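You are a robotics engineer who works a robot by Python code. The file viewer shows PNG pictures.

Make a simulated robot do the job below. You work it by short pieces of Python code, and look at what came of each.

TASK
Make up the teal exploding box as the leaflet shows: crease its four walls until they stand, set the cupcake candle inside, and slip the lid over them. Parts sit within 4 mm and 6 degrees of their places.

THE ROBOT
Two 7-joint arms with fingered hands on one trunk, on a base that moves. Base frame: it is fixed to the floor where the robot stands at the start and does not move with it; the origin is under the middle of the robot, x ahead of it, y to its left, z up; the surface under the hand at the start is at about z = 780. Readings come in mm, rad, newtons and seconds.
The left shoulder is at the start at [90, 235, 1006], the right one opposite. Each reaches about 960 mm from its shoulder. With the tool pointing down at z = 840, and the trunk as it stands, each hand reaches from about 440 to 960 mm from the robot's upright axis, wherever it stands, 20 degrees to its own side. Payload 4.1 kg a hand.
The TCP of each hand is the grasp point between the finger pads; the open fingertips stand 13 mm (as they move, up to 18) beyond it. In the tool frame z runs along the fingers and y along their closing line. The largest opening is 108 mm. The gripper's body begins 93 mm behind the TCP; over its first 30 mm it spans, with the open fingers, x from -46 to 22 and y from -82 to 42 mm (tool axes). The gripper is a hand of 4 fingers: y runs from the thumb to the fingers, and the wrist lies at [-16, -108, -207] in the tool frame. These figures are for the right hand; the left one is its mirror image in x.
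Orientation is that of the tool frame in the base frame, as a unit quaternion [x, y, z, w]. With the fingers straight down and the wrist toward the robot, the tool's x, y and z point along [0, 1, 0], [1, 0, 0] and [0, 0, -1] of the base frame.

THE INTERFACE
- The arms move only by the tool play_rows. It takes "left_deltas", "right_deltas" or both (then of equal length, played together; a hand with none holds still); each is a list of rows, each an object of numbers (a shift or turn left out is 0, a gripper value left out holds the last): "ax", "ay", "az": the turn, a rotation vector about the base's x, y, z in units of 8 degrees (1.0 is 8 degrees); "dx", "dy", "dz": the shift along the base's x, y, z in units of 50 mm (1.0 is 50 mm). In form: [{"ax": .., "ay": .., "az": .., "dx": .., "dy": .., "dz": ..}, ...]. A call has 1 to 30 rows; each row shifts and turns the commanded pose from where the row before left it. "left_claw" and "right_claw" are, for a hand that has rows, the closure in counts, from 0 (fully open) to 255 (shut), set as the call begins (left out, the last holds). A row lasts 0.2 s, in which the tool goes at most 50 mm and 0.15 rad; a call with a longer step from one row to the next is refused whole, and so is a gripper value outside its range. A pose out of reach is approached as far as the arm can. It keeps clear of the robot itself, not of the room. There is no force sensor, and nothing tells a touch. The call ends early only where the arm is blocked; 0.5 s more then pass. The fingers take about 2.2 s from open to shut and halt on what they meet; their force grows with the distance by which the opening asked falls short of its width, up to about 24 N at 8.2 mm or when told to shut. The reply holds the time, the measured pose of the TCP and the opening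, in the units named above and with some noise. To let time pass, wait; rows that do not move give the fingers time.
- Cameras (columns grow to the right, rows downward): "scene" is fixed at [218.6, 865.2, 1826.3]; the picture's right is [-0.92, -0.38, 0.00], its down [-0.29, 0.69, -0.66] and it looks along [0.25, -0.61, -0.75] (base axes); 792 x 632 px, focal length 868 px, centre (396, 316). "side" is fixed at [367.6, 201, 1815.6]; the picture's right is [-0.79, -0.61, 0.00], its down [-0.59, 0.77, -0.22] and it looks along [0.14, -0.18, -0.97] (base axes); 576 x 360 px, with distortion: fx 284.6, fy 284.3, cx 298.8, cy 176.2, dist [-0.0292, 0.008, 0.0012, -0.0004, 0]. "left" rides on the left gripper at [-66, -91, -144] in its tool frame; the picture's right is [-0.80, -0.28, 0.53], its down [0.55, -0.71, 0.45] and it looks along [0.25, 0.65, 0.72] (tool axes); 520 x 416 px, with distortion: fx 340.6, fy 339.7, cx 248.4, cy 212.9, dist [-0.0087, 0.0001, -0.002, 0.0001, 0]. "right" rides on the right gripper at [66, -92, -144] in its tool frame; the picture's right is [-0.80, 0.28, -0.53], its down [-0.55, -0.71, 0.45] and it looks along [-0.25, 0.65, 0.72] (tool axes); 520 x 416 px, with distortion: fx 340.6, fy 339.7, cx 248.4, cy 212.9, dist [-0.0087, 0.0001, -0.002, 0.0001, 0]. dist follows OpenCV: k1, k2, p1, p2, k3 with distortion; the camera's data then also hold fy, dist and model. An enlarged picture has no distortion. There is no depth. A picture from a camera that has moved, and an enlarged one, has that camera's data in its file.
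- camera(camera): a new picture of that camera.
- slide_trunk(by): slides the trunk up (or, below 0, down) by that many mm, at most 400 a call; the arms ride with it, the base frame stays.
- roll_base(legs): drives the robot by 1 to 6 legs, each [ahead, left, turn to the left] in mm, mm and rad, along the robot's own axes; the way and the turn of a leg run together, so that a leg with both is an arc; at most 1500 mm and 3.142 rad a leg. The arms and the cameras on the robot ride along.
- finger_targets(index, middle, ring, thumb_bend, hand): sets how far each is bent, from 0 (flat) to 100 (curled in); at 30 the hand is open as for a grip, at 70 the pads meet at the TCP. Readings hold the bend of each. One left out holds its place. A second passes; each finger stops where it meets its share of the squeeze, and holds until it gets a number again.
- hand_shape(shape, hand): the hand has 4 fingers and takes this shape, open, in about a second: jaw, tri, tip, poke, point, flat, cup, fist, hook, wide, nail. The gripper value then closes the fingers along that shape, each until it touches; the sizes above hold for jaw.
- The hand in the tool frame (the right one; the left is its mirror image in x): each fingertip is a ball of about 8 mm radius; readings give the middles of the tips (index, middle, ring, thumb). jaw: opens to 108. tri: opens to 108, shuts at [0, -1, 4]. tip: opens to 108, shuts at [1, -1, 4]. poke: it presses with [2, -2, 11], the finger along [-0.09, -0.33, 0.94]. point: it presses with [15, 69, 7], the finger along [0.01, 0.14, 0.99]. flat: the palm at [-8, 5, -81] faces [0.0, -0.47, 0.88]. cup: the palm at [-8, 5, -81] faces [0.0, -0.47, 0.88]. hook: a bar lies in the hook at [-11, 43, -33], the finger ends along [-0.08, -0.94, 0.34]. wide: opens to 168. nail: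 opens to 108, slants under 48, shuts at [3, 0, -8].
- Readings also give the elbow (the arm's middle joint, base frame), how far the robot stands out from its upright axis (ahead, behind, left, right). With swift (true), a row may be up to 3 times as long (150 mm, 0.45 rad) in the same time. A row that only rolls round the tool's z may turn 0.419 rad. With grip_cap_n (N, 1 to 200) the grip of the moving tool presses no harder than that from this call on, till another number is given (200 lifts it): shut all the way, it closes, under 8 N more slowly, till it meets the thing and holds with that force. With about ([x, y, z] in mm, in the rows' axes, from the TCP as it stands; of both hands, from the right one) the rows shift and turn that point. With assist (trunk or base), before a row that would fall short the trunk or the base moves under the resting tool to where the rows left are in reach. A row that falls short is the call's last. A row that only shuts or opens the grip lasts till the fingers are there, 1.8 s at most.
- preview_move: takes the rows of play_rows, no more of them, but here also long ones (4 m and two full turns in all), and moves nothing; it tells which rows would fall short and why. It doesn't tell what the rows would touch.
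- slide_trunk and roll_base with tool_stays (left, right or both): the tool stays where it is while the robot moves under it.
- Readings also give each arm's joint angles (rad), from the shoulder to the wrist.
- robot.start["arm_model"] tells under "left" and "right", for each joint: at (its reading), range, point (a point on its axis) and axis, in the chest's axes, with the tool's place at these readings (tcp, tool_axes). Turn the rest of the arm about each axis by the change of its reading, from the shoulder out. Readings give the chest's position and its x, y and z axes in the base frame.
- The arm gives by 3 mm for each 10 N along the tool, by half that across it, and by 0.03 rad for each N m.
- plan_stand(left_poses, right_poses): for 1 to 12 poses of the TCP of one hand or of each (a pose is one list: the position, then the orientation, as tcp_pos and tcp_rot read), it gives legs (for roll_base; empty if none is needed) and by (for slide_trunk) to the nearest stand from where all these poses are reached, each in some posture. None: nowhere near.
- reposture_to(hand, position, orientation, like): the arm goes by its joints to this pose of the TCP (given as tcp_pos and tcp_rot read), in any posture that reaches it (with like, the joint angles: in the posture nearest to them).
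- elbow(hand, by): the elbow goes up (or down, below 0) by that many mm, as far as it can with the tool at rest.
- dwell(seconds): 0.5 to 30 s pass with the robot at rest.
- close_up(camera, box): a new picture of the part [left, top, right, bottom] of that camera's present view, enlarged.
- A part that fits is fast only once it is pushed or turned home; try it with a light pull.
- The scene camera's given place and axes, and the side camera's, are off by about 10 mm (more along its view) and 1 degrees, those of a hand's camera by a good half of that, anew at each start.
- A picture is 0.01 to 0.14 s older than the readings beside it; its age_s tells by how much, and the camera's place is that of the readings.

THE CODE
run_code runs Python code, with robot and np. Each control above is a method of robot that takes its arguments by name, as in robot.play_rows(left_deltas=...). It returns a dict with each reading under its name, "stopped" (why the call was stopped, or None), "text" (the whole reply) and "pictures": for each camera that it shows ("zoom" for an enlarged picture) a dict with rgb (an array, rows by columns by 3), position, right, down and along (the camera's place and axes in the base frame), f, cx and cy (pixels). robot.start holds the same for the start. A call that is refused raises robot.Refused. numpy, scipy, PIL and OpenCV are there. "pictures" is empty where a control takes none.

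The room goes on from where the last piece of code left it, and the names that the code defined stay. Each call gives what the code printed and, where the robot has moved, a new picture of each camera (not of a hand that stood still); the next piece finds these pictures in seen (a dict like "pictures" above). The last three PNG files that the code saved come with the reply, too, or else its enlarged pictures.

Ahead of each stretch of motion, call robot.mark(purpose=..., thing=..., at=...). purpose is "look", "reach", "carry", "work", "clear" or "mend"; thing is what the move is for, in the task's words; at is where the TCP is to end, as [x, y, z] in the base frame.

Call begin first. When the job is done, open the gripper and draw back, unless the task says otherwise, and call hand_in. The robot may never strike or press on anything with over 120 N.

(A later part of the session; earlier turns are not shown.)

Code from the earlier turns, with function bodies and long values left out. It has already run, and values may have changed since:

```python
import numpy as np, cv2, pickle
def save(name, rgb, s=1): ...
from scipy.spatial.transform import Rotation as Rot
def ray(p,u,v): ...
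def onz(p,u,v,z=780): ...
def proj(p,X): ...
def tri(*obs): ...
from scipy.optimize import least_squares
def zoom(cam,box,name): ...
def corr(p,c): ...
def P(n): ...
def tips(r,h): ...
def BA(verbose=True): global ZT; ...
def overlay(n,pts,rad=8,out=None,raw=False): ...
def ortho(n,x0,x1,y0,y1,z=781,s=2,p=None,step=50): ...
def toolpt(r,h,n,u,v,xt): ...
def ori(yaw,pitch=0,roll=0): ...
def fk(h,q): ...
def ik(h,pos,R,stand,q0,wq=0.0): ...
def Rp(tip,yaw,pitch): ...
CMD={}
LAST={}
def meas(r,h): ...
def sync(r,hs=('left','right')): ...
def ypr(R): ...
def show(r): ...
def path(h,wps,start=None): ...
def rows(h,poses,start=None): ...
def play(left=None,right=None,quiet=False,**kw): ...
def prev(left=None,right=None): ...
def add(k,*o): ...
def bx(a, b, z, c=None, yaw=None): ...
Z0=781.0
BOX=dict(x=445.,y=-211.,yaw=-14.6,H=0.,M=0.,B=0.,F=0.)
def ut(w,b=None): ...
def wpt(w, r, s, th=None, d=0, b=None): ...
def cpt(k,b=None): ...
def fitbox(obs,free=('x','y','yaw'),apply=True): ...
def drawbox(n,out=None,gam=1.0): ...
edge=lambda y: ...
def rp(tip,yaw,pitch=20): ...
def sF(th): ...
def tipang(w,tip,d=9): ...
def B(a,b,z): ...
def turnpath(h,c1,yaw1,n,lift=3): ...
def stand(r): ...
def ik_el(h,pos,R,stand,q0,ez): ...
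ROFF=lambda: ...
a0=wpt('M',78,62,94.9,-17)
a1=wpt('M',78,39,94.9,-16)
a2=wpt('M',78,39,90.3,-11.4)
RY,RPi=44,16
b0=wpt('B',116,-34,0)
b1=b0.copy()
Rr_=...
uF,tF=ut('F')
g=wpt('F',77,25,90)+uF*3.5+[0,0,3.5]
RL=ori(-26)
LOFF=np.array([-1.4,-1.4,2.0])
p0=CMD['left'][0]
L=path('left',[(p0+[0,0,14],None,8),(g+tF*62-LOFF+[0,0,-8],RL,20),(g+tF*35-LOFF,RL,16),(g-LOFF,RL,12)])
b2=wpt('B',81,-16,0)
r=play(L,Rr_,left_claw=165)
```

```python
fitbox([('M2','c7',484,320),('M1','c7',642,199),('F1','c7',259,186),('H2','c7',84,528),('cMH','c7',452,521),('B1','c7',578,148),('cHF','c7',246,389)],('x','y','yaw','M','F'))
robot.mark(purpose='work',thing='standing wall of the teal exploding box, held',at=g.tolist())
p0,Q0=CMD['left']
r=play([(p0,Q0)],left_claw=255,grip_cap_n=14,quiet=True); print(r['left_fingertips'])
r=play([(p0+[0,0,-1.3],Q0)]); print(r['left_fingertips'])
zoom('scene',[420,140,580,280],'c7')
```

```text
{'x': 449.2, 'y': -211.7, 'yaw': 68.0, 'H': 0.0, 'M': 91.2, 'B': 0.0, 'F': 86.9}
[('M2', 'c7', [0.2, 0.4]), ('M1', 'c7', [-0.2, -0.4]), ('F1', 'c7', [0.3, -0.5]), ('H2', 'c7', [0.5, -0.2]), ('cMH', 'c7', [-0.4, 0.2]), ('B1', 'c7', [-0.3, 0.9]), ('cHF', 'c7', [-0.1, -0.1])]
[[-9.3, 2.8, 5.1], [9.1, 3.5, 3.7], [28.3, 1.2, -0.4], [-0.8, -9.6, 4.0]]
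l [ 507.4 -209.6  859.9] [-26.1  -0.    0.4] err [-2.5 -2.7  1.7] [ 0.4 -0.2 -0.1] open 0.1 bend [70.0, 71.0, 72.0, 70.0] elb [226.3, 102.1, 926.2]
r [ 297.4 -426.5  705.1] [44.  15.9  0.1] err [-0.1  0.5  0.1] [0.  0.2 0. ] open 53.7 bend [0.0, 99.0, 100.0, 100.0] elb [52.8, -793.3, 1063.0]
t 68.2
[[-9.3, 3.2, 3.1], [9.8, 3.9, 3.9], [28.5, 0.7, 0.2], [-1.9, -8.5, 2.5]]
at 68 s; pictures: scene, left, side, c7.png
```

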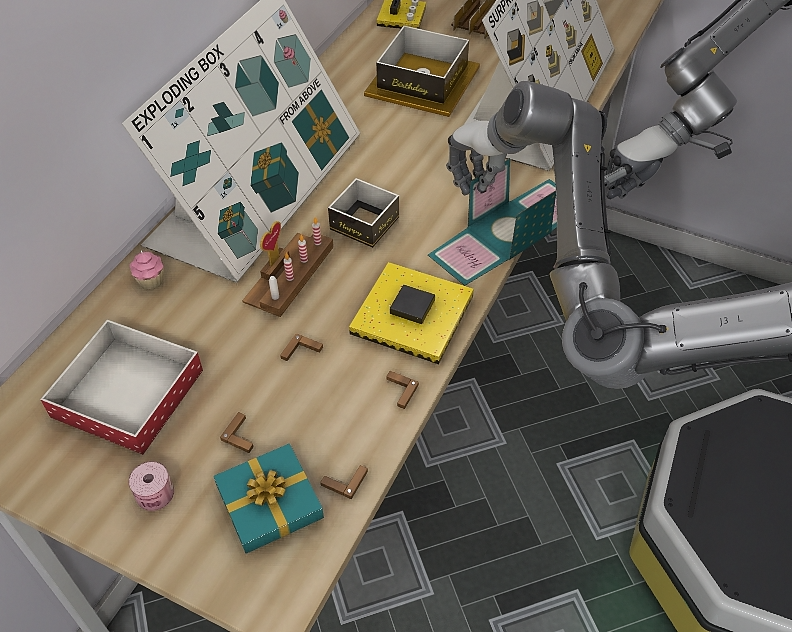

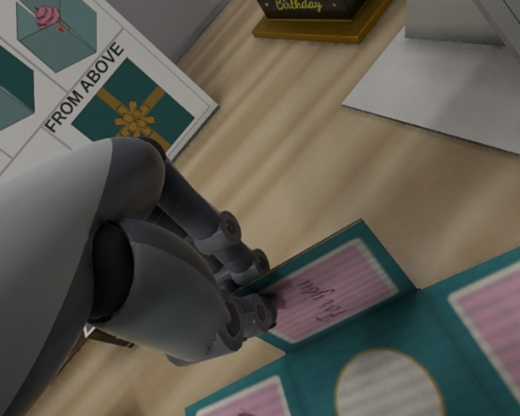

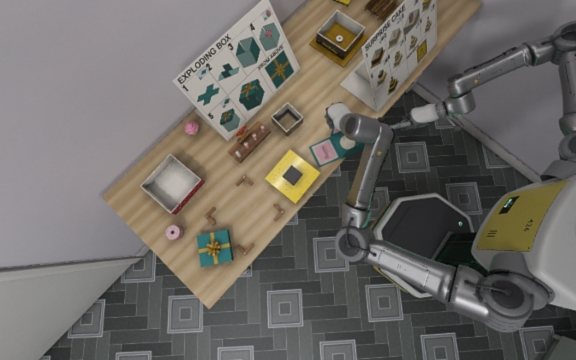

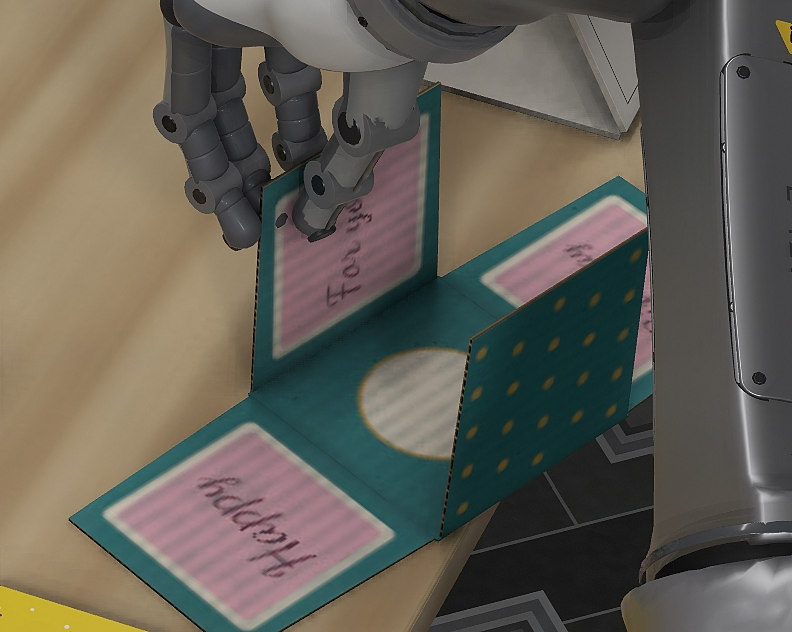

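```python
fitbox([('M2','c7',470,339),('F1','c7',265,184),('F2','c7',440,85),('H2','c7',69,519),('cMH','c7',440,539),('B1','c7',620,176),('cHF','c7',251,394),('cFB','c7',438,277)],('x','y','yaw','M','F'))
for s in(-16,-8,0,8):
    q=wpt('B',81,s,0); print(s,q,edge(q[1])-q[0])
tl=tips(LAST['r'],'left'); u,t=ut('F'); print([((x-wpt('F',0,0))@u,(x-wpt('F',0,0))@t,x[2]) for x in tl])
print(cpt('B1'),cpt('B2'),tips(LAST['r'],'right')[0])
```

```text
{'x': 444.4, 'y': -203.7, 'yaw': 62.3, 'H': 0.0, 'M': 91.7, 'B': 0.0, 'F': 86.1}
[('M2', 'c7', [0.2, -0.2]), ('F1', 'c7', [-0.3, 1.1]), ('F2', 'c7', [0.2, -0.9]), ('H2', 'c7', [0.7, -0.0]), ('cMH', 'c7', [-0.8, 0.1]), ('B1', 'c7', [-0.6, 0.8]), ('cHF', 'c7', [-0.1, -0.4]), ('cFB', 'c7', [0.7, -0.1])]
-16 [ 369.3 -312.2  781. ] 32.76648204695158
-8 [ 376.3 -315.9  781. ] 25.38809637522536
0 [ 383.4 -319.6  781. ] 18.009710703499138
8 [ 390.5 -323.4  781. ] 10.63132503177286
[(np.float64(11.974664845178696), np.float64(14.92268965479525), np.float64(856.7323152725139)), (np.float64(12.122554510933998), np.float64(34.04020428061857), np.float64(856.069923260037)), (np.float64(8.385538419595225), np.float64(52.61287177012671), np.float64(859.9053806065921)), (np.float64(0.06613827677294071), np.float64(21.97724750202604), np.float64(857.3882181232844))]
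[ 416.5 -352.3  781. ] [ 337.7 -310.9  781. ] [ 355.3 -353.8  759.8]
at 68 s; pictures: none, as the robot has not moved
```

```python
b2=wpt('B',81,4,0); b2[2]=758
Rr_=path('right',[(*rp(b2,RY,RPi),15)])
Rr_+=[rp(wpt('B',np.interp(t,[0,60],[81,78]),np.interp(t,[15,60],[4,10]),t,9),RY,RPi) for t in [-4,2,9,17,25,33,41,49,57,66,75]]
robot.mark(purpose='work',thing='third wall of the teal exploding box',at=Rr_[-1][0].tolist())
r=play(None,Rr_); print(r['right_fingertips'][0],tipang('B',tips(r,'right')[0]),r['left_fingertips'])
zoom('scene',[420,140,580,280],'c7'); zoom('right',[130,0,460,270],'r6')
```

```text
l [ 507.6 -209.5  859.7] [-26.1   0.    0.3] err [-2.3 -2.6  1.5] [ 0.2 -0.1 -0.1] open 0.1 bend [70.0, 71.0, 72.0, 69.0] elb [226.3, 102.1, 926.2]
r [ 359.8 -352.6  798.3] [44.  15.9  0.3] err [ 1.9 -0.2 -0.7] [0.1 0.3 0. ] open 56.4 bend [0.0, 99.0, 100.0, 100.0] elb [126.7, -751.5, 1107.8]
t 71.5
[14.0, 107.6, -28.6] (np.float64(77.28996236631555), np.float64(78.19884174640679), np.float64(11.268100478147147)) [[-8.8, 1.6, 4.0], [9.1, 3.2, 4.2], [28.5, 0.7, 0.2], [-1.2, -10.1, 2.6]]
at 72 s; pictures: scene, right, side, c7.png, r6.png
```

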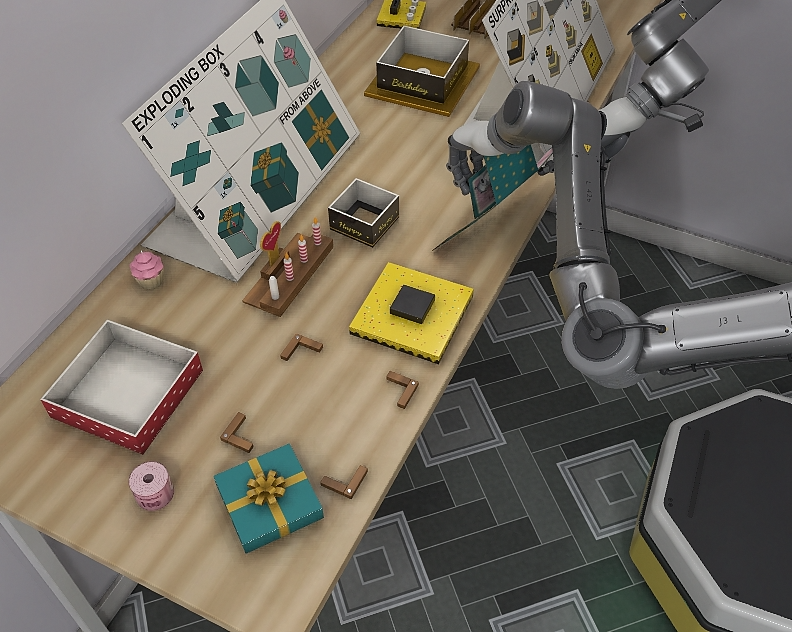

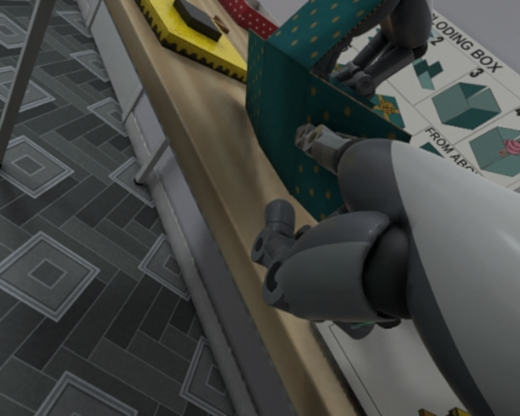

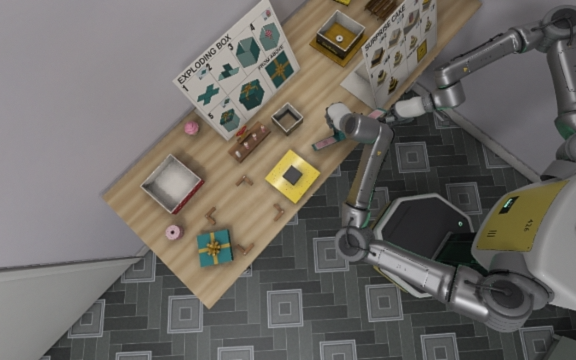

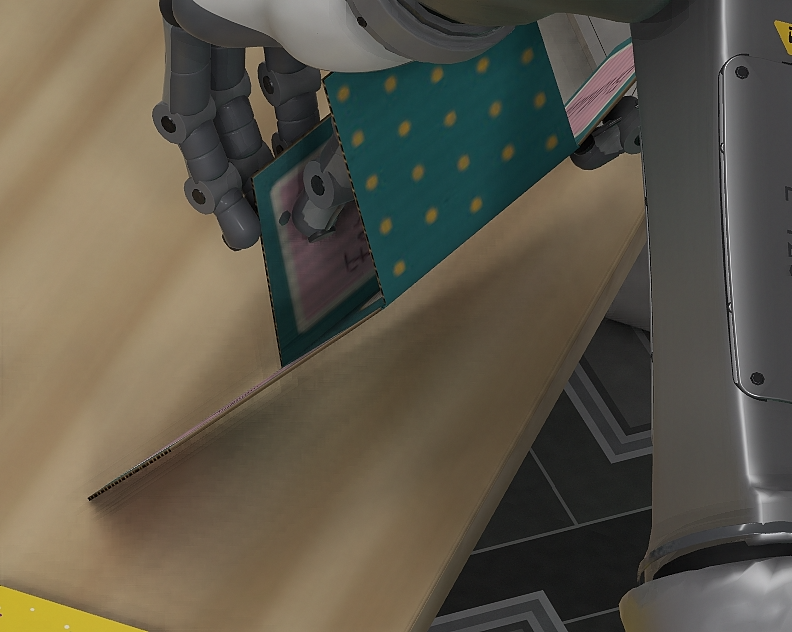

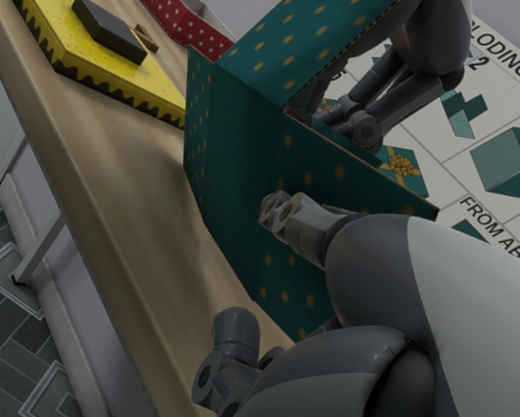

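```python
def cpt6(k,x):
    b=dict(x=0,y=0,yaw=0,H=x[6],M=x[7],B=x[8],F=x[9]); p=cpt(k,b)-[0,0,Z0]
    return Rot.from_euler('ZYX',x[3:6],degrees=True).apply(p)+x[:3]
def fit6(obs,x0,pri):
    Q={n:P(n) for k,n,u,v in obs}
    def f(x):
        r=[]
        for k,n,u,v in obs:
            X=cpt6(k,x); r+=list((proj(Q[n],X)[0]-[u,v])*np.linalg.norm(X-Q[n]['position'])/Q[n]['f'])
        return np.r_[r,(x[6:]-np.array(x0[6:]))/np.array(pri)]
    s=least_squares(f,x0,loss='soft_l1'); print('xyz',s.x[:3],'ypr',s.x[3:6],'HMBF',s.x[6:]); print([(o[0],o[1],np.round(e,1).tolist()) for o,e in zip(obs,s.fun[:2*len(obs)].reshape(-1,2))]); return s.x
x=fit6([('F1','c7',252,178),('cHF','c7',281,367),('H2','c7',88,498),('cMH','c7',385,305),('M2','c7',325,75),('cBM','c7',577,143),('cBM','r6',281,109),('cMH','r6',218,64),('H1','r6',189,46),('H2','r6',184,165),('B2','r6',440,209),('cHF','r6',203,218),('cFB','r6',251,296)],[460,-210,820,62,0,45,0,91,10,110],[30,10,50,50])
for k in ['cHF','cFB','cMH','cBM','H1','H2','B1','B2','F1','F2','M1','M2']: print(k,cpt6(k,x),end='; ')
```

```text
xyz [ 459.9 -218.8  835.6] ypr [63.9  9.6 56.6] HMBF [  5.4  49.8  11.3 138.7]
[('F1', 'c7', [0.1, -0.3]), ('cHF', 'c7', [0.5, 1.6]), ('H2', 'c7', [0.7, 0.1]), ('cMH', 'c7', [-2.0, -1.3]), ('M2', 'c7', [-0.1, -0.1]), ('cBM', 'c7', [-1.1, -0.6]), ('cBM', 'r6', [-1.8, 0.2]), ('cMH', 'r6', [-2.8, -0.1]), ('H1', 'r6', [-0.0, -1.0]), ('H2', 'r6', [0.4, -0.3]), ('B2', 'r6', [-0.1, -0.8]), ('cHF', 'r6', [0.6, 2.0]), ('cFB', 'r6', [0.4, 1.5])]
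cHF [ 503.  -193.4  786.2]; cFB [ 459.6 -281.3  803.2]; cMH [ 460.2 -156.4  868. ]; cBM [ 416.8 -244.3  885.1]; H1 [510.2 -77.5 853. ]; H2 [ 548.7 -110.2  779.7]; B1 [ 431.9 -366.8  832.9]; B2 [ 393.5 -334.1  906.2]; F1 [ 519.4 -189.5  879.3]; F2 [ 480.8 -268.3  894.2]; M1 [ 449.7 -238.   973.6]; M2 [ 488.3 -159.2  958.7];
at 72 s; pictures: none, as the robot has not moved
```

```python
Rr_=[rp(wpt('B',np.interp(t,[0,60],[81,78]),np.interp(t,[15,60],[4,10]),t,9),RY,RPi) for t in [69,62,55,48,41,34,27,20,13,6,0,-5]]
robot.mark(purpose='mend',thing='teal exploding box, set back down',at=Rr_[-1][0].tolist())
r=play(None,Rr_); print(r['left_fingertips'])
zoom('scene',[420,140,580,280],'c7'); zoom('right',[130,0,460,270],'r6'); zoom('left',[180,120,520,416],'l6')
```

```text
l [ 507.5 -209.5  859.5] [-26.1  -0.    0.4] err [-2.4 -2.6  1.3] [ 0.4 -0.2 -0.1] open 0.1 bend [70.0, 71.0, 72.0, 69.0] elb [226.3, 102.1, 926.2]
r [ 329.1 -393.4  709.2] [44.  15.9  0.1] err [ 0.2  1.3 -0.8] [0.  0.2 0. ] open 54.1 bend [0.0, 99.0, 100.0, 100.0] elb [86.6, -770.8, 1053.3]
t 75.5
[[-9.3, 0.4, 4.7], [8.4, 2.3, 4.0], [28.5, 0.7, 0.2], [-1.1, -11.5, 4.3]]
at 76 s; pictures: scene, right, side, c7.png, r6.png, l6.png
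```

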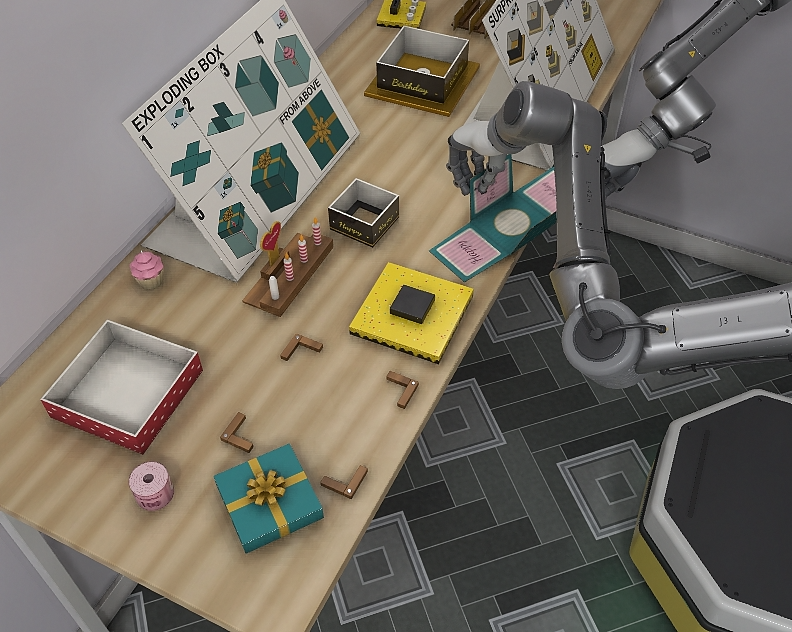

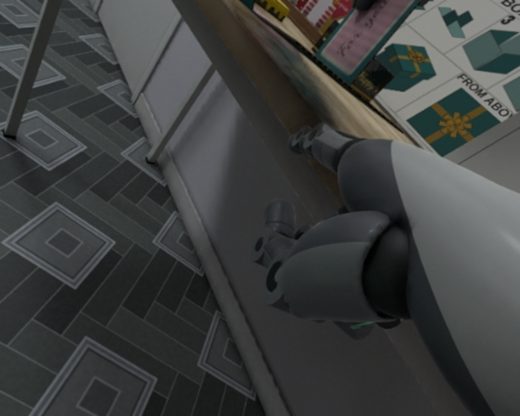

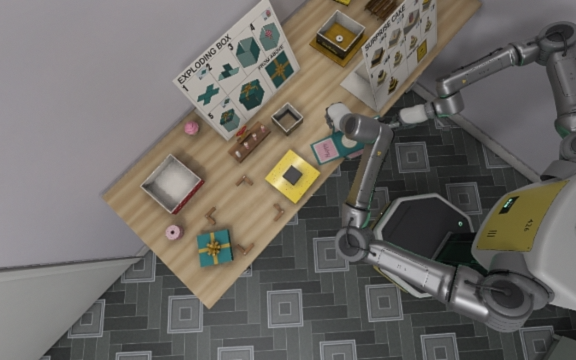

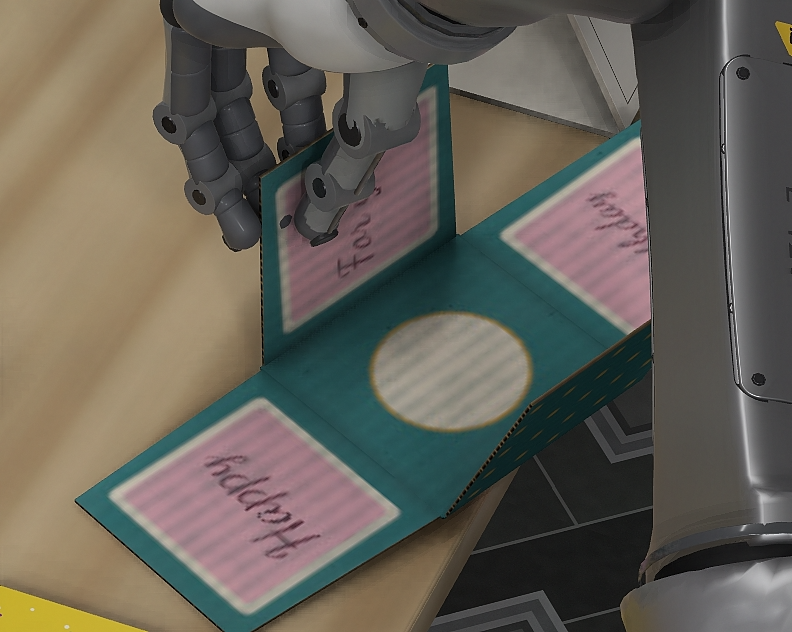

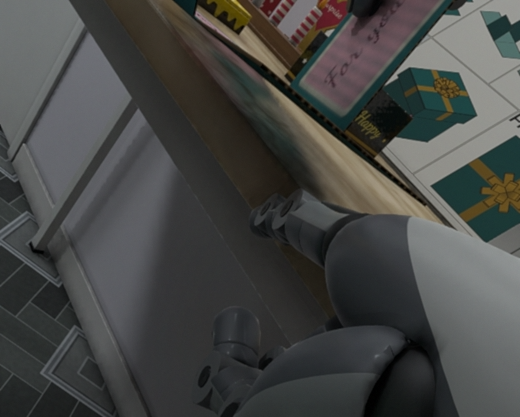

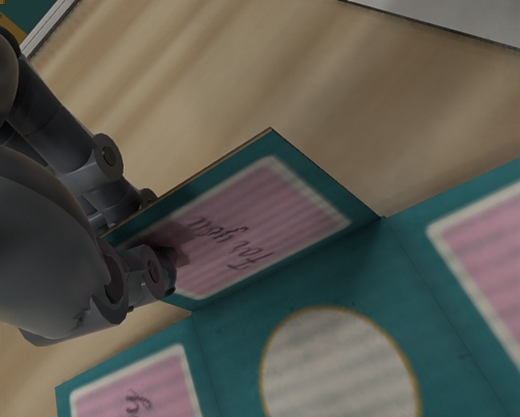

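```python
x=fit6([('F1','c7',261,175),('cHF','c7',263,370),('H2','c7',75,500),('cMH','c7',445,517),('M2','c7',532,405),('cFB','c7',456,235),('F2','l6',271,128),('cFB','l6',383,218),('cHF','l6',193,312),('H2','l6',55,386),('cFB','r6',344,130),('cHF','r6',291,86)],[445,-210,795,62,8,0,3,65,0,90],[10,50,3,50])
for k in ['cHF','cFB','cMH','cBM','H1','H2','B1','B2','F1','F2','M1','M2']: print(k,cpt6(k,x),end='; ')
```

```text
xyz [ 441.7 -207.8  795.8] ypr [59.7  6.6 -0.7] HMBF [ 0.9 67.8  0.  87.7]
[('F1', 'c7', [0.6, -0.9]), ('cHF', 'c7', [0.2, -2.7]), ('H2', 'c7', [0.4, -0.1]), ('cMH', 'c7', [-0.9, -0.2]), ('M2', 'c7', [-0.2, 0.1]), ('cFB', 'c7', [2.6, -1.3]), ('F2', 'l6', [-1.0, 0.4]), ('cFB', 'l6', [-0.2, -0.2]), ('cHF', 'l6', [-2.1, -0.3]), ('H2', 'l6', [0.0, 0.9]), ('cFB', 'r6', [-2.2, 0.5]), ('cHF', 'r6', [-4.1, 1.1])]
cHF [ 509.7 -190.6  790.7]; cFB [ 459.4 -275.6  802.1]; cMH [ 424.1 -140.   789.4]; cBM [ 373.7 -225.   800.8]; H1 [475.9 -61.4 780.1]; H2 [ 552.7 -106.2  781.2]; B1 [ 407.6 -354.1  812.9]; B2 [ 330.8 -309.3  811.8]; F1 [ 515.  -186.8  885.1]; F2 [ 470.3 -263.1  895.3]; M1 [ 349.6 -193.6  886.8]; M2 [ 394.3 -117.3  876.5];
at 76 s; pictures: none, as the robot has not moved
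```

```python
Rb=Rot.from_euler('ZYX',x[3:6],degrees=True); cb=x[:3].copy()
ph,Qh=meas(LAST['r'],'left'); LOFF=ph-CMD['left'][0]
rel=Rb.inv().apply(ph-cb); Qrel=Rb.inv()*CMD['left'][1]
def handfor(c,yaw,pitch=0,roll=0):
    R=Rot.from_euler('ZYX',[yaw,pitch,roll],degrees=True); return (np.array(c)+R.apply(rel)-LOFF,R*Qrel)
L=[CMD['left']]*2+path('left',[(*handfor((443,-209,795),68,1.5),8,4),(*handfor((440,-211,789),85.5),8,4.5),(*handfor((439,-211,782.5),85.5),3.5)])
t0=tips(LAST['r'],'right')[0]
Rr_=path('right',[(*rp(t0+[-45,-42,6],RY,RPi),22),(*rp((318,-335,815),32,8),20,5)])
prev(L,Rr_); print(L[-1][0],ypr(L[-1][1]))
robot.mark(purpose='mend',thing='teal exploding box, set down level',at=L[-1][0].tolist())
r=play(L,Rr_); print(r['left_fingertips'])
zoom('scene',[420,140,580,290],'c7'); zoom('right',[100,0,430,270],'r6'); zoom('left',[180,120,520,416],'l6')
```

```text
left every row is in reach
left fingertips at the last pose, as now bent (base frame): [[501.0, -199.0, 843.0], [502.0, -181.0, 846.0], [500.0, -163.0, 852.0], [489.0, -191.0, 844.0]]
right every row is in reach
right fingertips at the last pose, as now bent (base frame): [[318.0, -336.0, 815.0], [233.0, -416.0, 833.0], [237.0, -432.0, 840.0], [260.0, -373.0, 808.0]]
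[ 501.6 -188.8  847.5] [-0.2 -0.2  6.6]
l [ 501.3 -191.   848.8] [-0.5 -0.2  6.6] err [-0.3 -2.2  1.3] [ 0.   0.  -0.3] open 0.1 bend [70.0, 71.0, 72.0, 69.0] elb [229.7, 70.6, 921.9]
r [ 240.5 -398.3  775.8] [32.3  8.   0.2] err [0.8 0.8 2.3] [0.2 0.1 0.4] open 54.1 bend [0.0, 99.0, 100.0, 100.0] elb [54.6, -791.7, 1069.0]
t 78.2
[[-8.4, 3.0, 4.8], [9.0, 2.7, 3.9], [28.5, 0.7, 0.2], [-1.3, -9.3, 3.1]]
at 78 s; pictures: scene, right, left, side, c7.png, r6.png, l6.png
```

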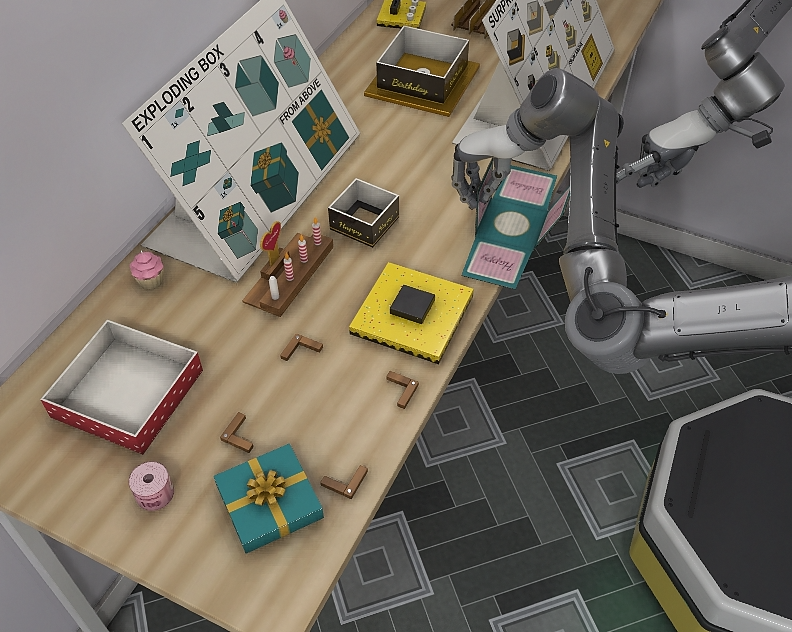

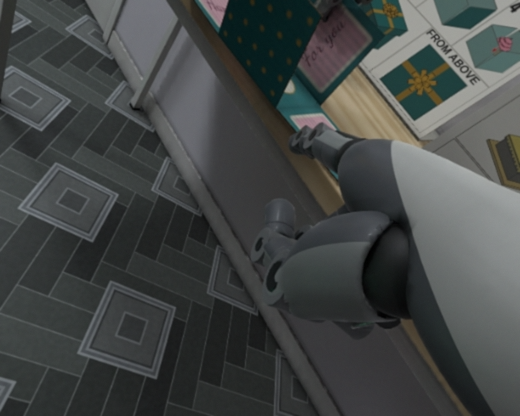

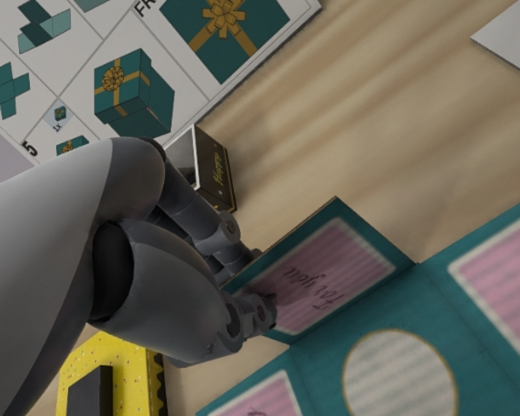

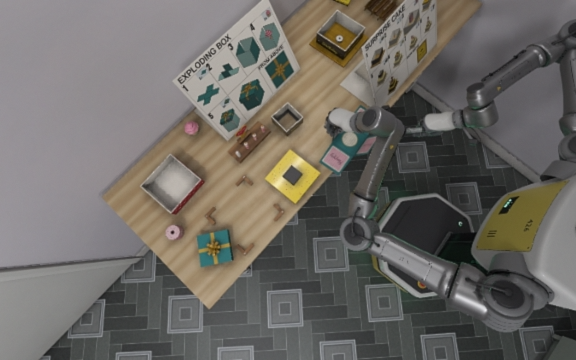

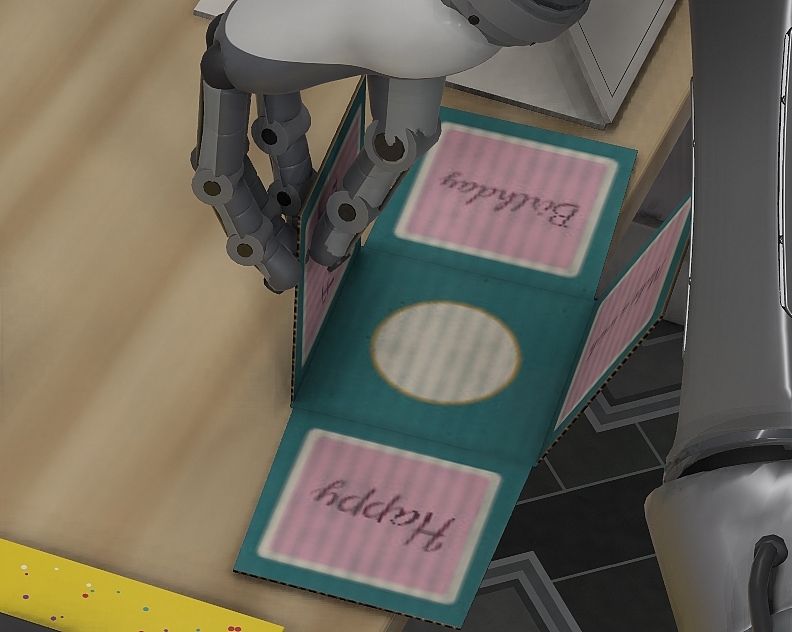

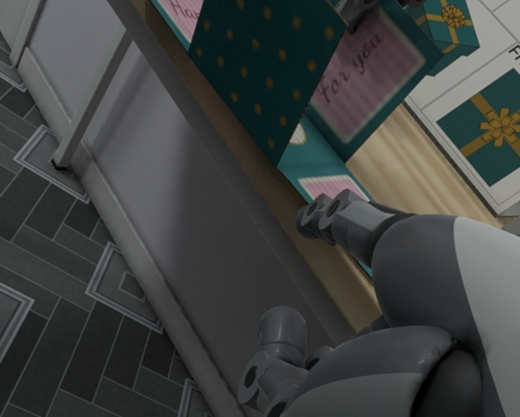

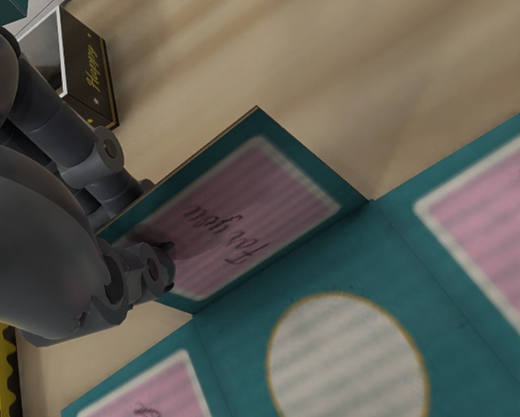

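```python
x=fit6([('F1','c7',300,220),('cHF','c7',292,405),('H2','c7',234,570),('H1','c7',461,627),('cMH','c7',536,464),('M2','c7',659,318),('cFB','c7',364,247),('B2','c7',636,150),('cBM','c7',597,299),('F2','l6',258,106),('cFB','l6',372,200),('cHF','l6',193,314),('H2','l6',61,413),('cFB','r6',345,162),('cBM','r6',277,167),('cMH','r6',189,52),('F2','r6',443,56)],[439,-211,782,85,0,0,0,68,0,88],[5,50,5,50])
for k in ['cHF','cFB','cMH','cBM','H1','H2','B1','B2']: print(k,cpt6(k,x),end='; ')
print(x[0]-edge(x[1]))
```

```text
xyz [ 444.8 -217.9  781. ] ypr [92.2  0.1  0.3] HMBF [ 2.  67.7  1.3 87.5]
[('F1', 'c7', [-0.1, -0.8]), ('cHF', 'c7', [-0.2, 0.7]), ('H2', 'c7', [0.4, -0.1]), ('H1', 'c7', [0.3, 0.1]), ('cMH', 'c7', [-0.4, 1.1]), ('M2', 'c7', [0.4, -1.0]), ('cFB', 'c7', [-1.3, 0.0]), ('B2', 'c7', [0.0, 0.0]), ('cBM', 'c7', [-0.6, 1.4]), ('F2', 'l6', [0.2, -0.0]), ('cFB', 'l6', [0.7, -0.7]), ('cHF', 'l6', [0.9, 0.5]), ('H2', 'l6', [0.1, -0.4]), ('cFB', 'r6', [0.0, 1.4]), ('cBM', 'r6', [0.6, -0.6]), ('cMH', 'r6', [-0.9, -0.5]), ('F2', 'r6', [0.2, -2.4])]
cHF [ 492.8 -166.5  780.7]; cFB [ 496.2 -265.9  780.9]; cMH [ 393.4 -169.9  781.2]; cBM [ 396.8 -269.3  781.4]; H1 [394.7 -75.3 784.2]; H2 [483.6 -71.8 783.8]; B1 [ 494.9 -360.5  783.4]; B2 [ 406.  -364.   783.8]; 35.22663477409424
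at 78 s; pictures: none, as the robot has not moved
```

```python
BOX.update(x=float(x[0]),y=float(x[1]),yaw=float(x[3]),M=67.7,F=87.5,H=1.,B=1.)
L=turnpath('left',(438.5,-211),85,5,lift=1.5); L[-1]=(L[-1][0]-[0,0,0.45],L[-1][1])
robot.mark(purpose='mend',thing='teal exploding box, squared to the edge',at=L[-1][0].tolist())
r=play(L); print(r['left_fingertips'])
zoom('scene',[420,140,580,295],'c7')
```

```text
l [ 497.8 -191.1  848.9] [-7.5 -0.1  6.8] err [-0.4 -1.8  1.4] [ 0.2 -0.1 -0. ] open 0.1 bend [70.0, 71.0, 72.0, 69.0] elb [227.0, 85.0, 923.5]
r [ 240.4 -398.4  775.9] [32.3  8.   0.1] err [0.7 0.7 2.4] [0.  0.1 0.4] open 54.1 bend [0.0, 99.0, 100.0, 100.0] elb [54.6, -791.7, 1069.0]
t 79.7
[[-8.4, 3.0, 4.8], [9.9, 2.1, 3.5], [28.5, 0.7, 0.2], [-0.7, -9.5, 3.7]]
at 80 s; pictures: scene, left, side, c7.png
```

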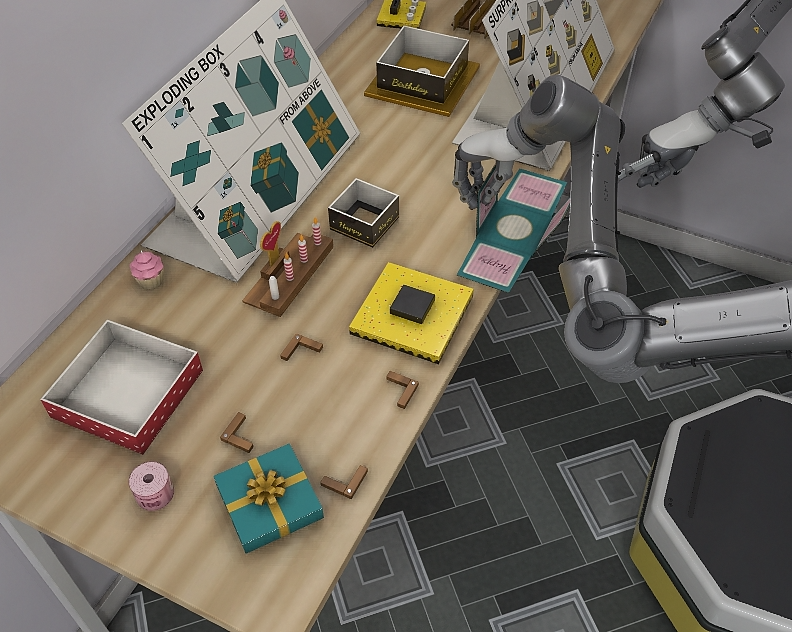

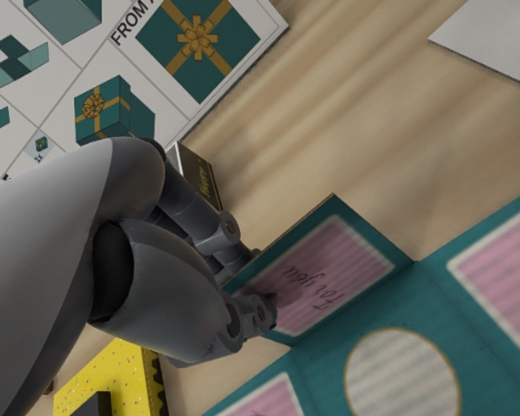

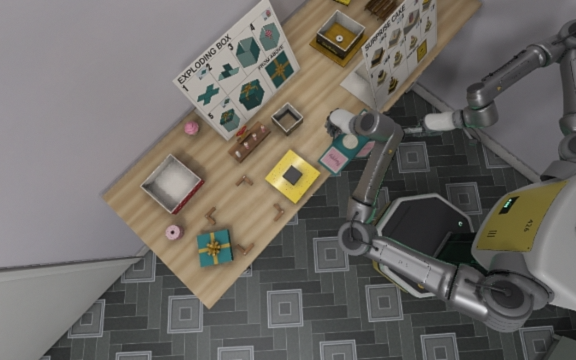

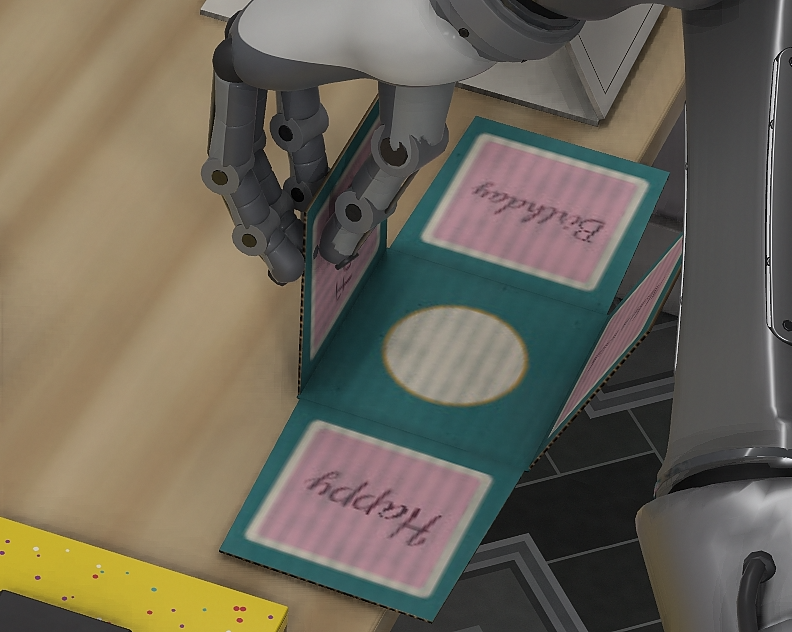

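```python
BOX.update(x=438.5,y=-211,yaw=85)
fitbox([('F1','c7',306,216),('cHF','c7',299,397),('H2','c7',219,551),('H1','c7',431,621),('cMH','c7',528,470),('M2','c7',651,333),('cFB','c7',386,249),('B2','c7',670,172),('B1','c7',476,116),('cBM','c7',608,314)],('x','y','yaw','M','F'))
print('centre inside edge',BOX['x']-edge(BOX['y']))
for w,s in(('B',-37),('H',37)):
    q=wpt(w,78,s,0); print(w,q,edge(q[1])-q[0])
LOFF=np.array([-0.8,-1.8,1.7]); p0,Q0=CMD['left']; uH,tH=ut('H'); uF,tF=ut('F')
pe=wpt('H',42,-12,0); pe[2]=792.0; RL=ori(BOX['yaw']-90-5)
L=path('left',[(p0+uH*50+[0,0,2],None,20),(np.r_[pe[:2]+uF[:2]*14,825]-LOFF,RL,20,4),(np.r_[pe[:2],803]-LOFF,None,14),(np.r_[pe[:2],796]-LOFF,None,4),(pe-LOFF,None,2)])
RY,RPi=18,3
m0=wpt('M',78,-15,58,9); Rr_=path('right',[(*rp((312,-270,835),25,3),25,5),(*rp(m0,RY,RPi),22)])
print(pe,m0); prev(L,Rr_+[rp(wpt('M',78,-15,t,9),RY,RPi) for t in range(65,140,12)])
```

```text
{'x': 438.3, 'y': -212.1, 'yaw': 86.6, 'H': 1.0, 'M': 66.9, 'B': 1.0, 'F': 86.8}
[('F1', 'c7', [0.2, -1.7]), ('cHF', 'c7', [-0.3, -0.6]), ('H2', 'c7', [0.6, -0.3]), ('H1', 'c7', [0.5, 0.5]), ('cMH', 'c7', [-0.6, 0.3]), ('M2', 'c7', [-0.0, 0.1]), ('cFB', 'c7', [0.5, -0.8]), ('B2', 'c7', [-0.9, 0.7]), ('B1', 'c7', [-0.3, 0.2]), ('cBM', 'c7', [0.2, 1.2])]
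centre inside edge 28.215397092787896
B [ 393.6 -337.6  781. ] 6.346038560080615
H [409.  -82.1 781. ] 11.444956515900003
[ 455.7 -120.9  792. ] [ 340.4 -191.1  842.4]
left every row is in reach
left fingertips at the last pose, as now bent (base frame): [[457.0, -131.0, 787.0], [459.0, -112.0, 788.0], [460.0, -93.0, 792.0], [445.0, -121.0, 788.0]]
right every row is in reach
right fingertips at the last pose, as now bent (base frame): [[440.0, -198.0, 841.0], [340.0, -255.0, 869.0], [341.0, -271.0, 877.0], [375.0, -220.0, 840.0]]
at 80 s; pictures: scene, side
```

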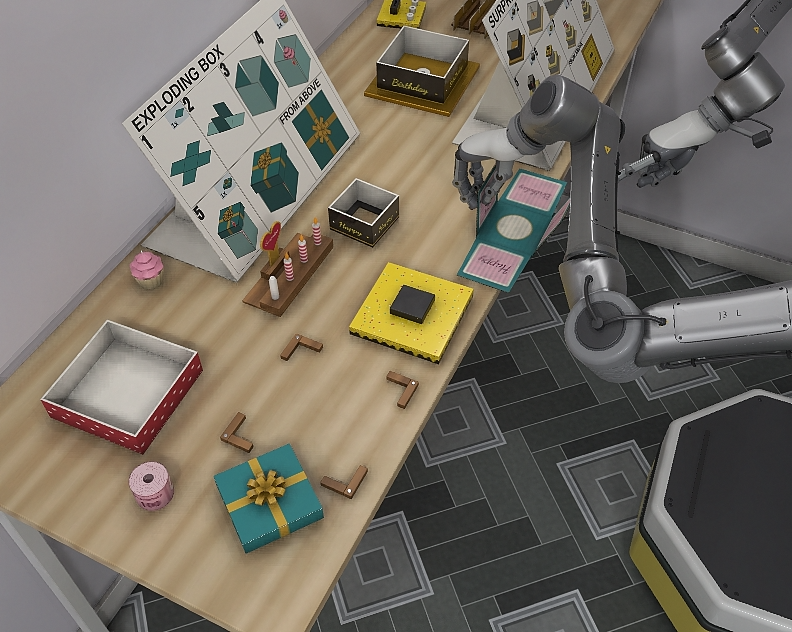

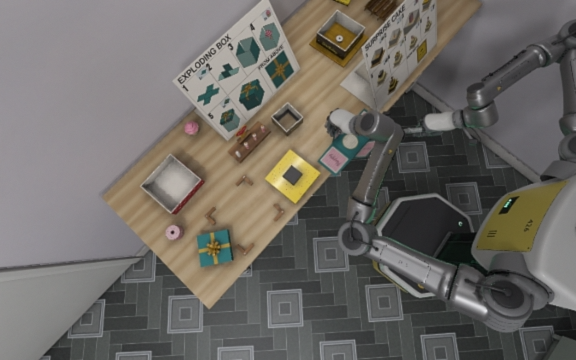

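```python
pe=wpt('H',46,-12,0); pe[2]=792.0; RL=ori(-12)
L=path('left',[(p0+uH*52+[0,0,2],None,20),(np.r_[pe[:2]+uF[:2]*14,825]-LOFF,RL,20,4),(np.r_[pe[:2],803]-LOFF,None,14),(np.r_[pe[:2],796]-LOFF,None,4),(pe-LOFF,None,2)])
Rr_=[CMD['right']]*3+Rr_
robot.mark(purpose='mend',thing='near wall of the teal exploding box, to be creased again',at=pe.tolist())
r=play([CMD['left']],left_claw=165,quiet=True); print(r['left_opening'])
r=play(L,Rr_); print(tips(r,'left'),tips(r,'right')[0])
zoom('left',[180,0,520,416],'l6'); zoom('side',[315,100,385,175],'s11')
```

```text
38.2
l [ 453.4 -116.9  793.4] [-11.8  -0.2  -0. ] err [-3.4 -1.8  3.1] [0.  0.2 0.2] open 40.4 bend [57.0, 56.0, 56.0, 55.0] elb [163.5, 173.7, 870.0]
r [ 245.7 -235.9  810.8] [18.2  3.1 -0. ] err [-0.3 -0.4  1.1] [ 0.  -0.1  0.2] open 54.1 bend [0.0, 99.0, 100.0, 100.0] elb [218.3, -609.5, 989.8]
t 85.2
[[ 477.8 -131.3  789.8]
 [ 481.1 -114.   789.4]
 [ 485.6  -94.8  793.1]
 [ 427.8 -110.1  791.1]] [ 339.7 -192.7  842.7]
at 85 s; pictures: scene, right, left, side, l6.png, s11.png
```

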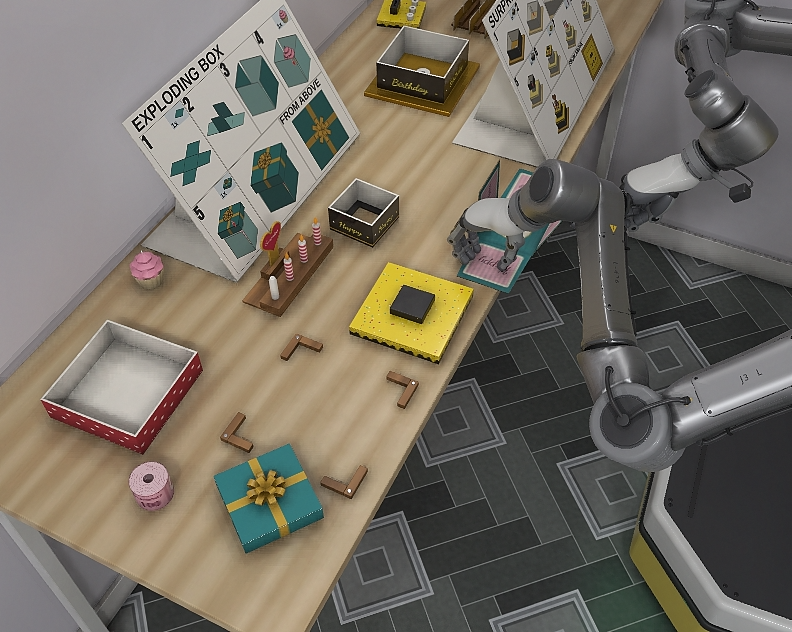

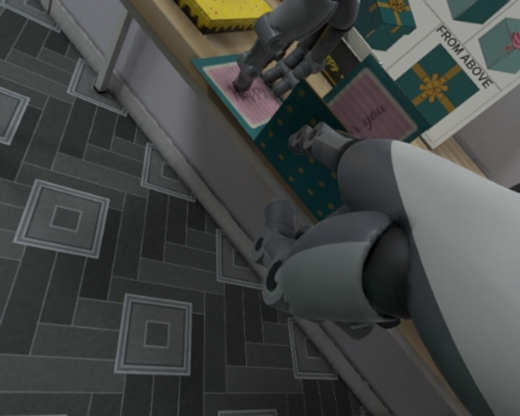

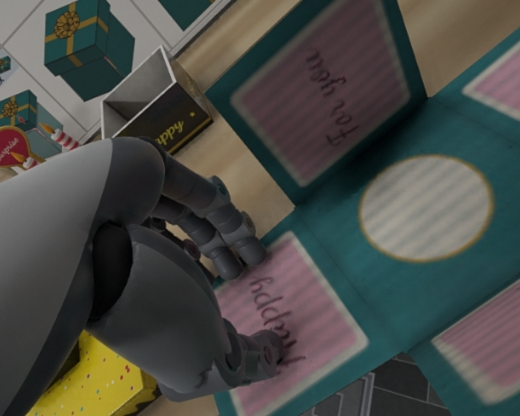

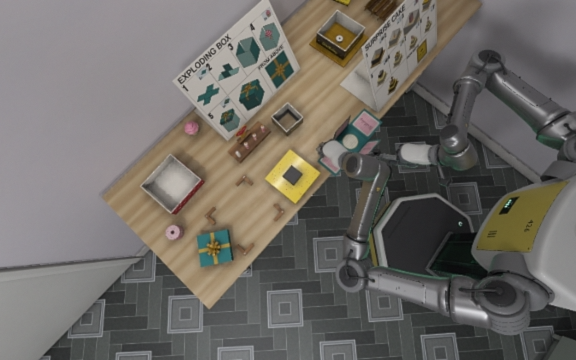

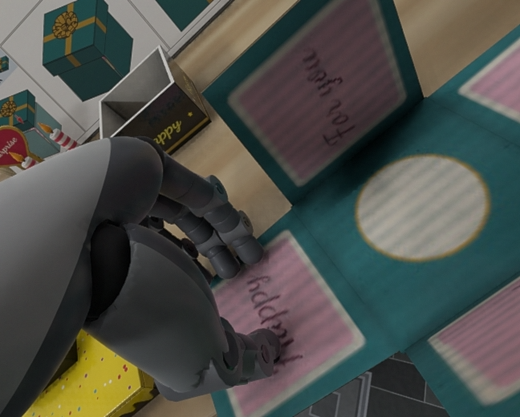

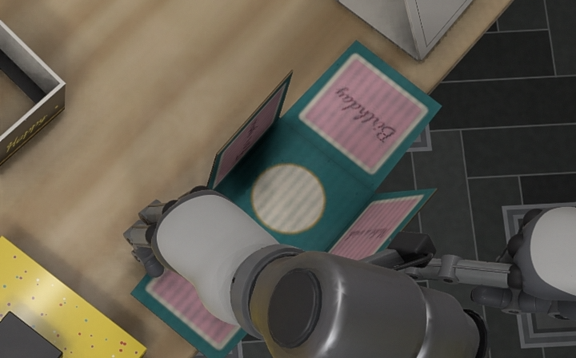

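```python
fitbox([('F1','l6',201,93),('cHF','l6',292,207),('cFB','l6',424,97),('cMH','l6',404,350),('F2','s11',292,71),('B1','s11',356,40),('B2','s11',441,106),('M1','s11',436,188),('H2','s11',131,294)],('x','y','yaw','M','F'))
Rr_=[rp(wpt('M',78,-15,t,9),RY,RPi) for t in [65,74,83,92,101,110,118,125,130,134,135.5,135.5]]
robot.mark(purpose='mend',thing='near wall of the teal exploding box, creased again',at=Rr_[-1][0].tolist())
r=play(None,Rr_); print(r['right_fingertips'][0],tipang('M',tips(r,'right')[0]))
zoom('right',[130,0,460,270],'r6'); zoom('side',[315,100,385,175],'s11')
```

```text
{'x': 438.5, 'y': -211.5, 'yaw': 86.6, 'H': 1.0, 'M': 67.8, 'B': 1.0, 'F': 88.4}
[('F1', 'l6', [1.1, 0.0]), ('cHF', 'l6', [0.1, -0.1]), ('cFB', 'l6', [1.3, 0.2]), ('cMH', 'l6', [0.0, 0.4]), ('F2', 's11', [-0.1, -0.3]), ('B1', 's11', [-1.1, 0.4]), ('B2', 's11', [-0.7, 0.0]), ('M1', 's11', [-0.1, 0.0]), ('H2', 's11', [-0.3, -0.2])]
l [ 453.7 -116.9  793.2] [-11.9  -0.    0. ] err [-3.1 -1.8  2.9] [0.  0.  0.1] open 38.0 bend [58.0, 57.0, 56.0, 56.0] elb [162.5, 174.0, 867.2]
r [ 346.2 -240.5  810.4] [18.2  3.1 -0. ] err [1.9 0.4 1. ] [ 0.  -0.1  0.2] open 54.9 bend [0.0, 99.0, 100.0, 100.0] elb [217.0, -625.9, 1005.0]
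t 88.1
[13.6, 105.1, -27.4] (np.float64(135.48855331285267), np.float64(79.95824208424514), np.float64(-16.408433805470157))
at 88 s; pictures: scene, right, side, r6.png, s11.png
```

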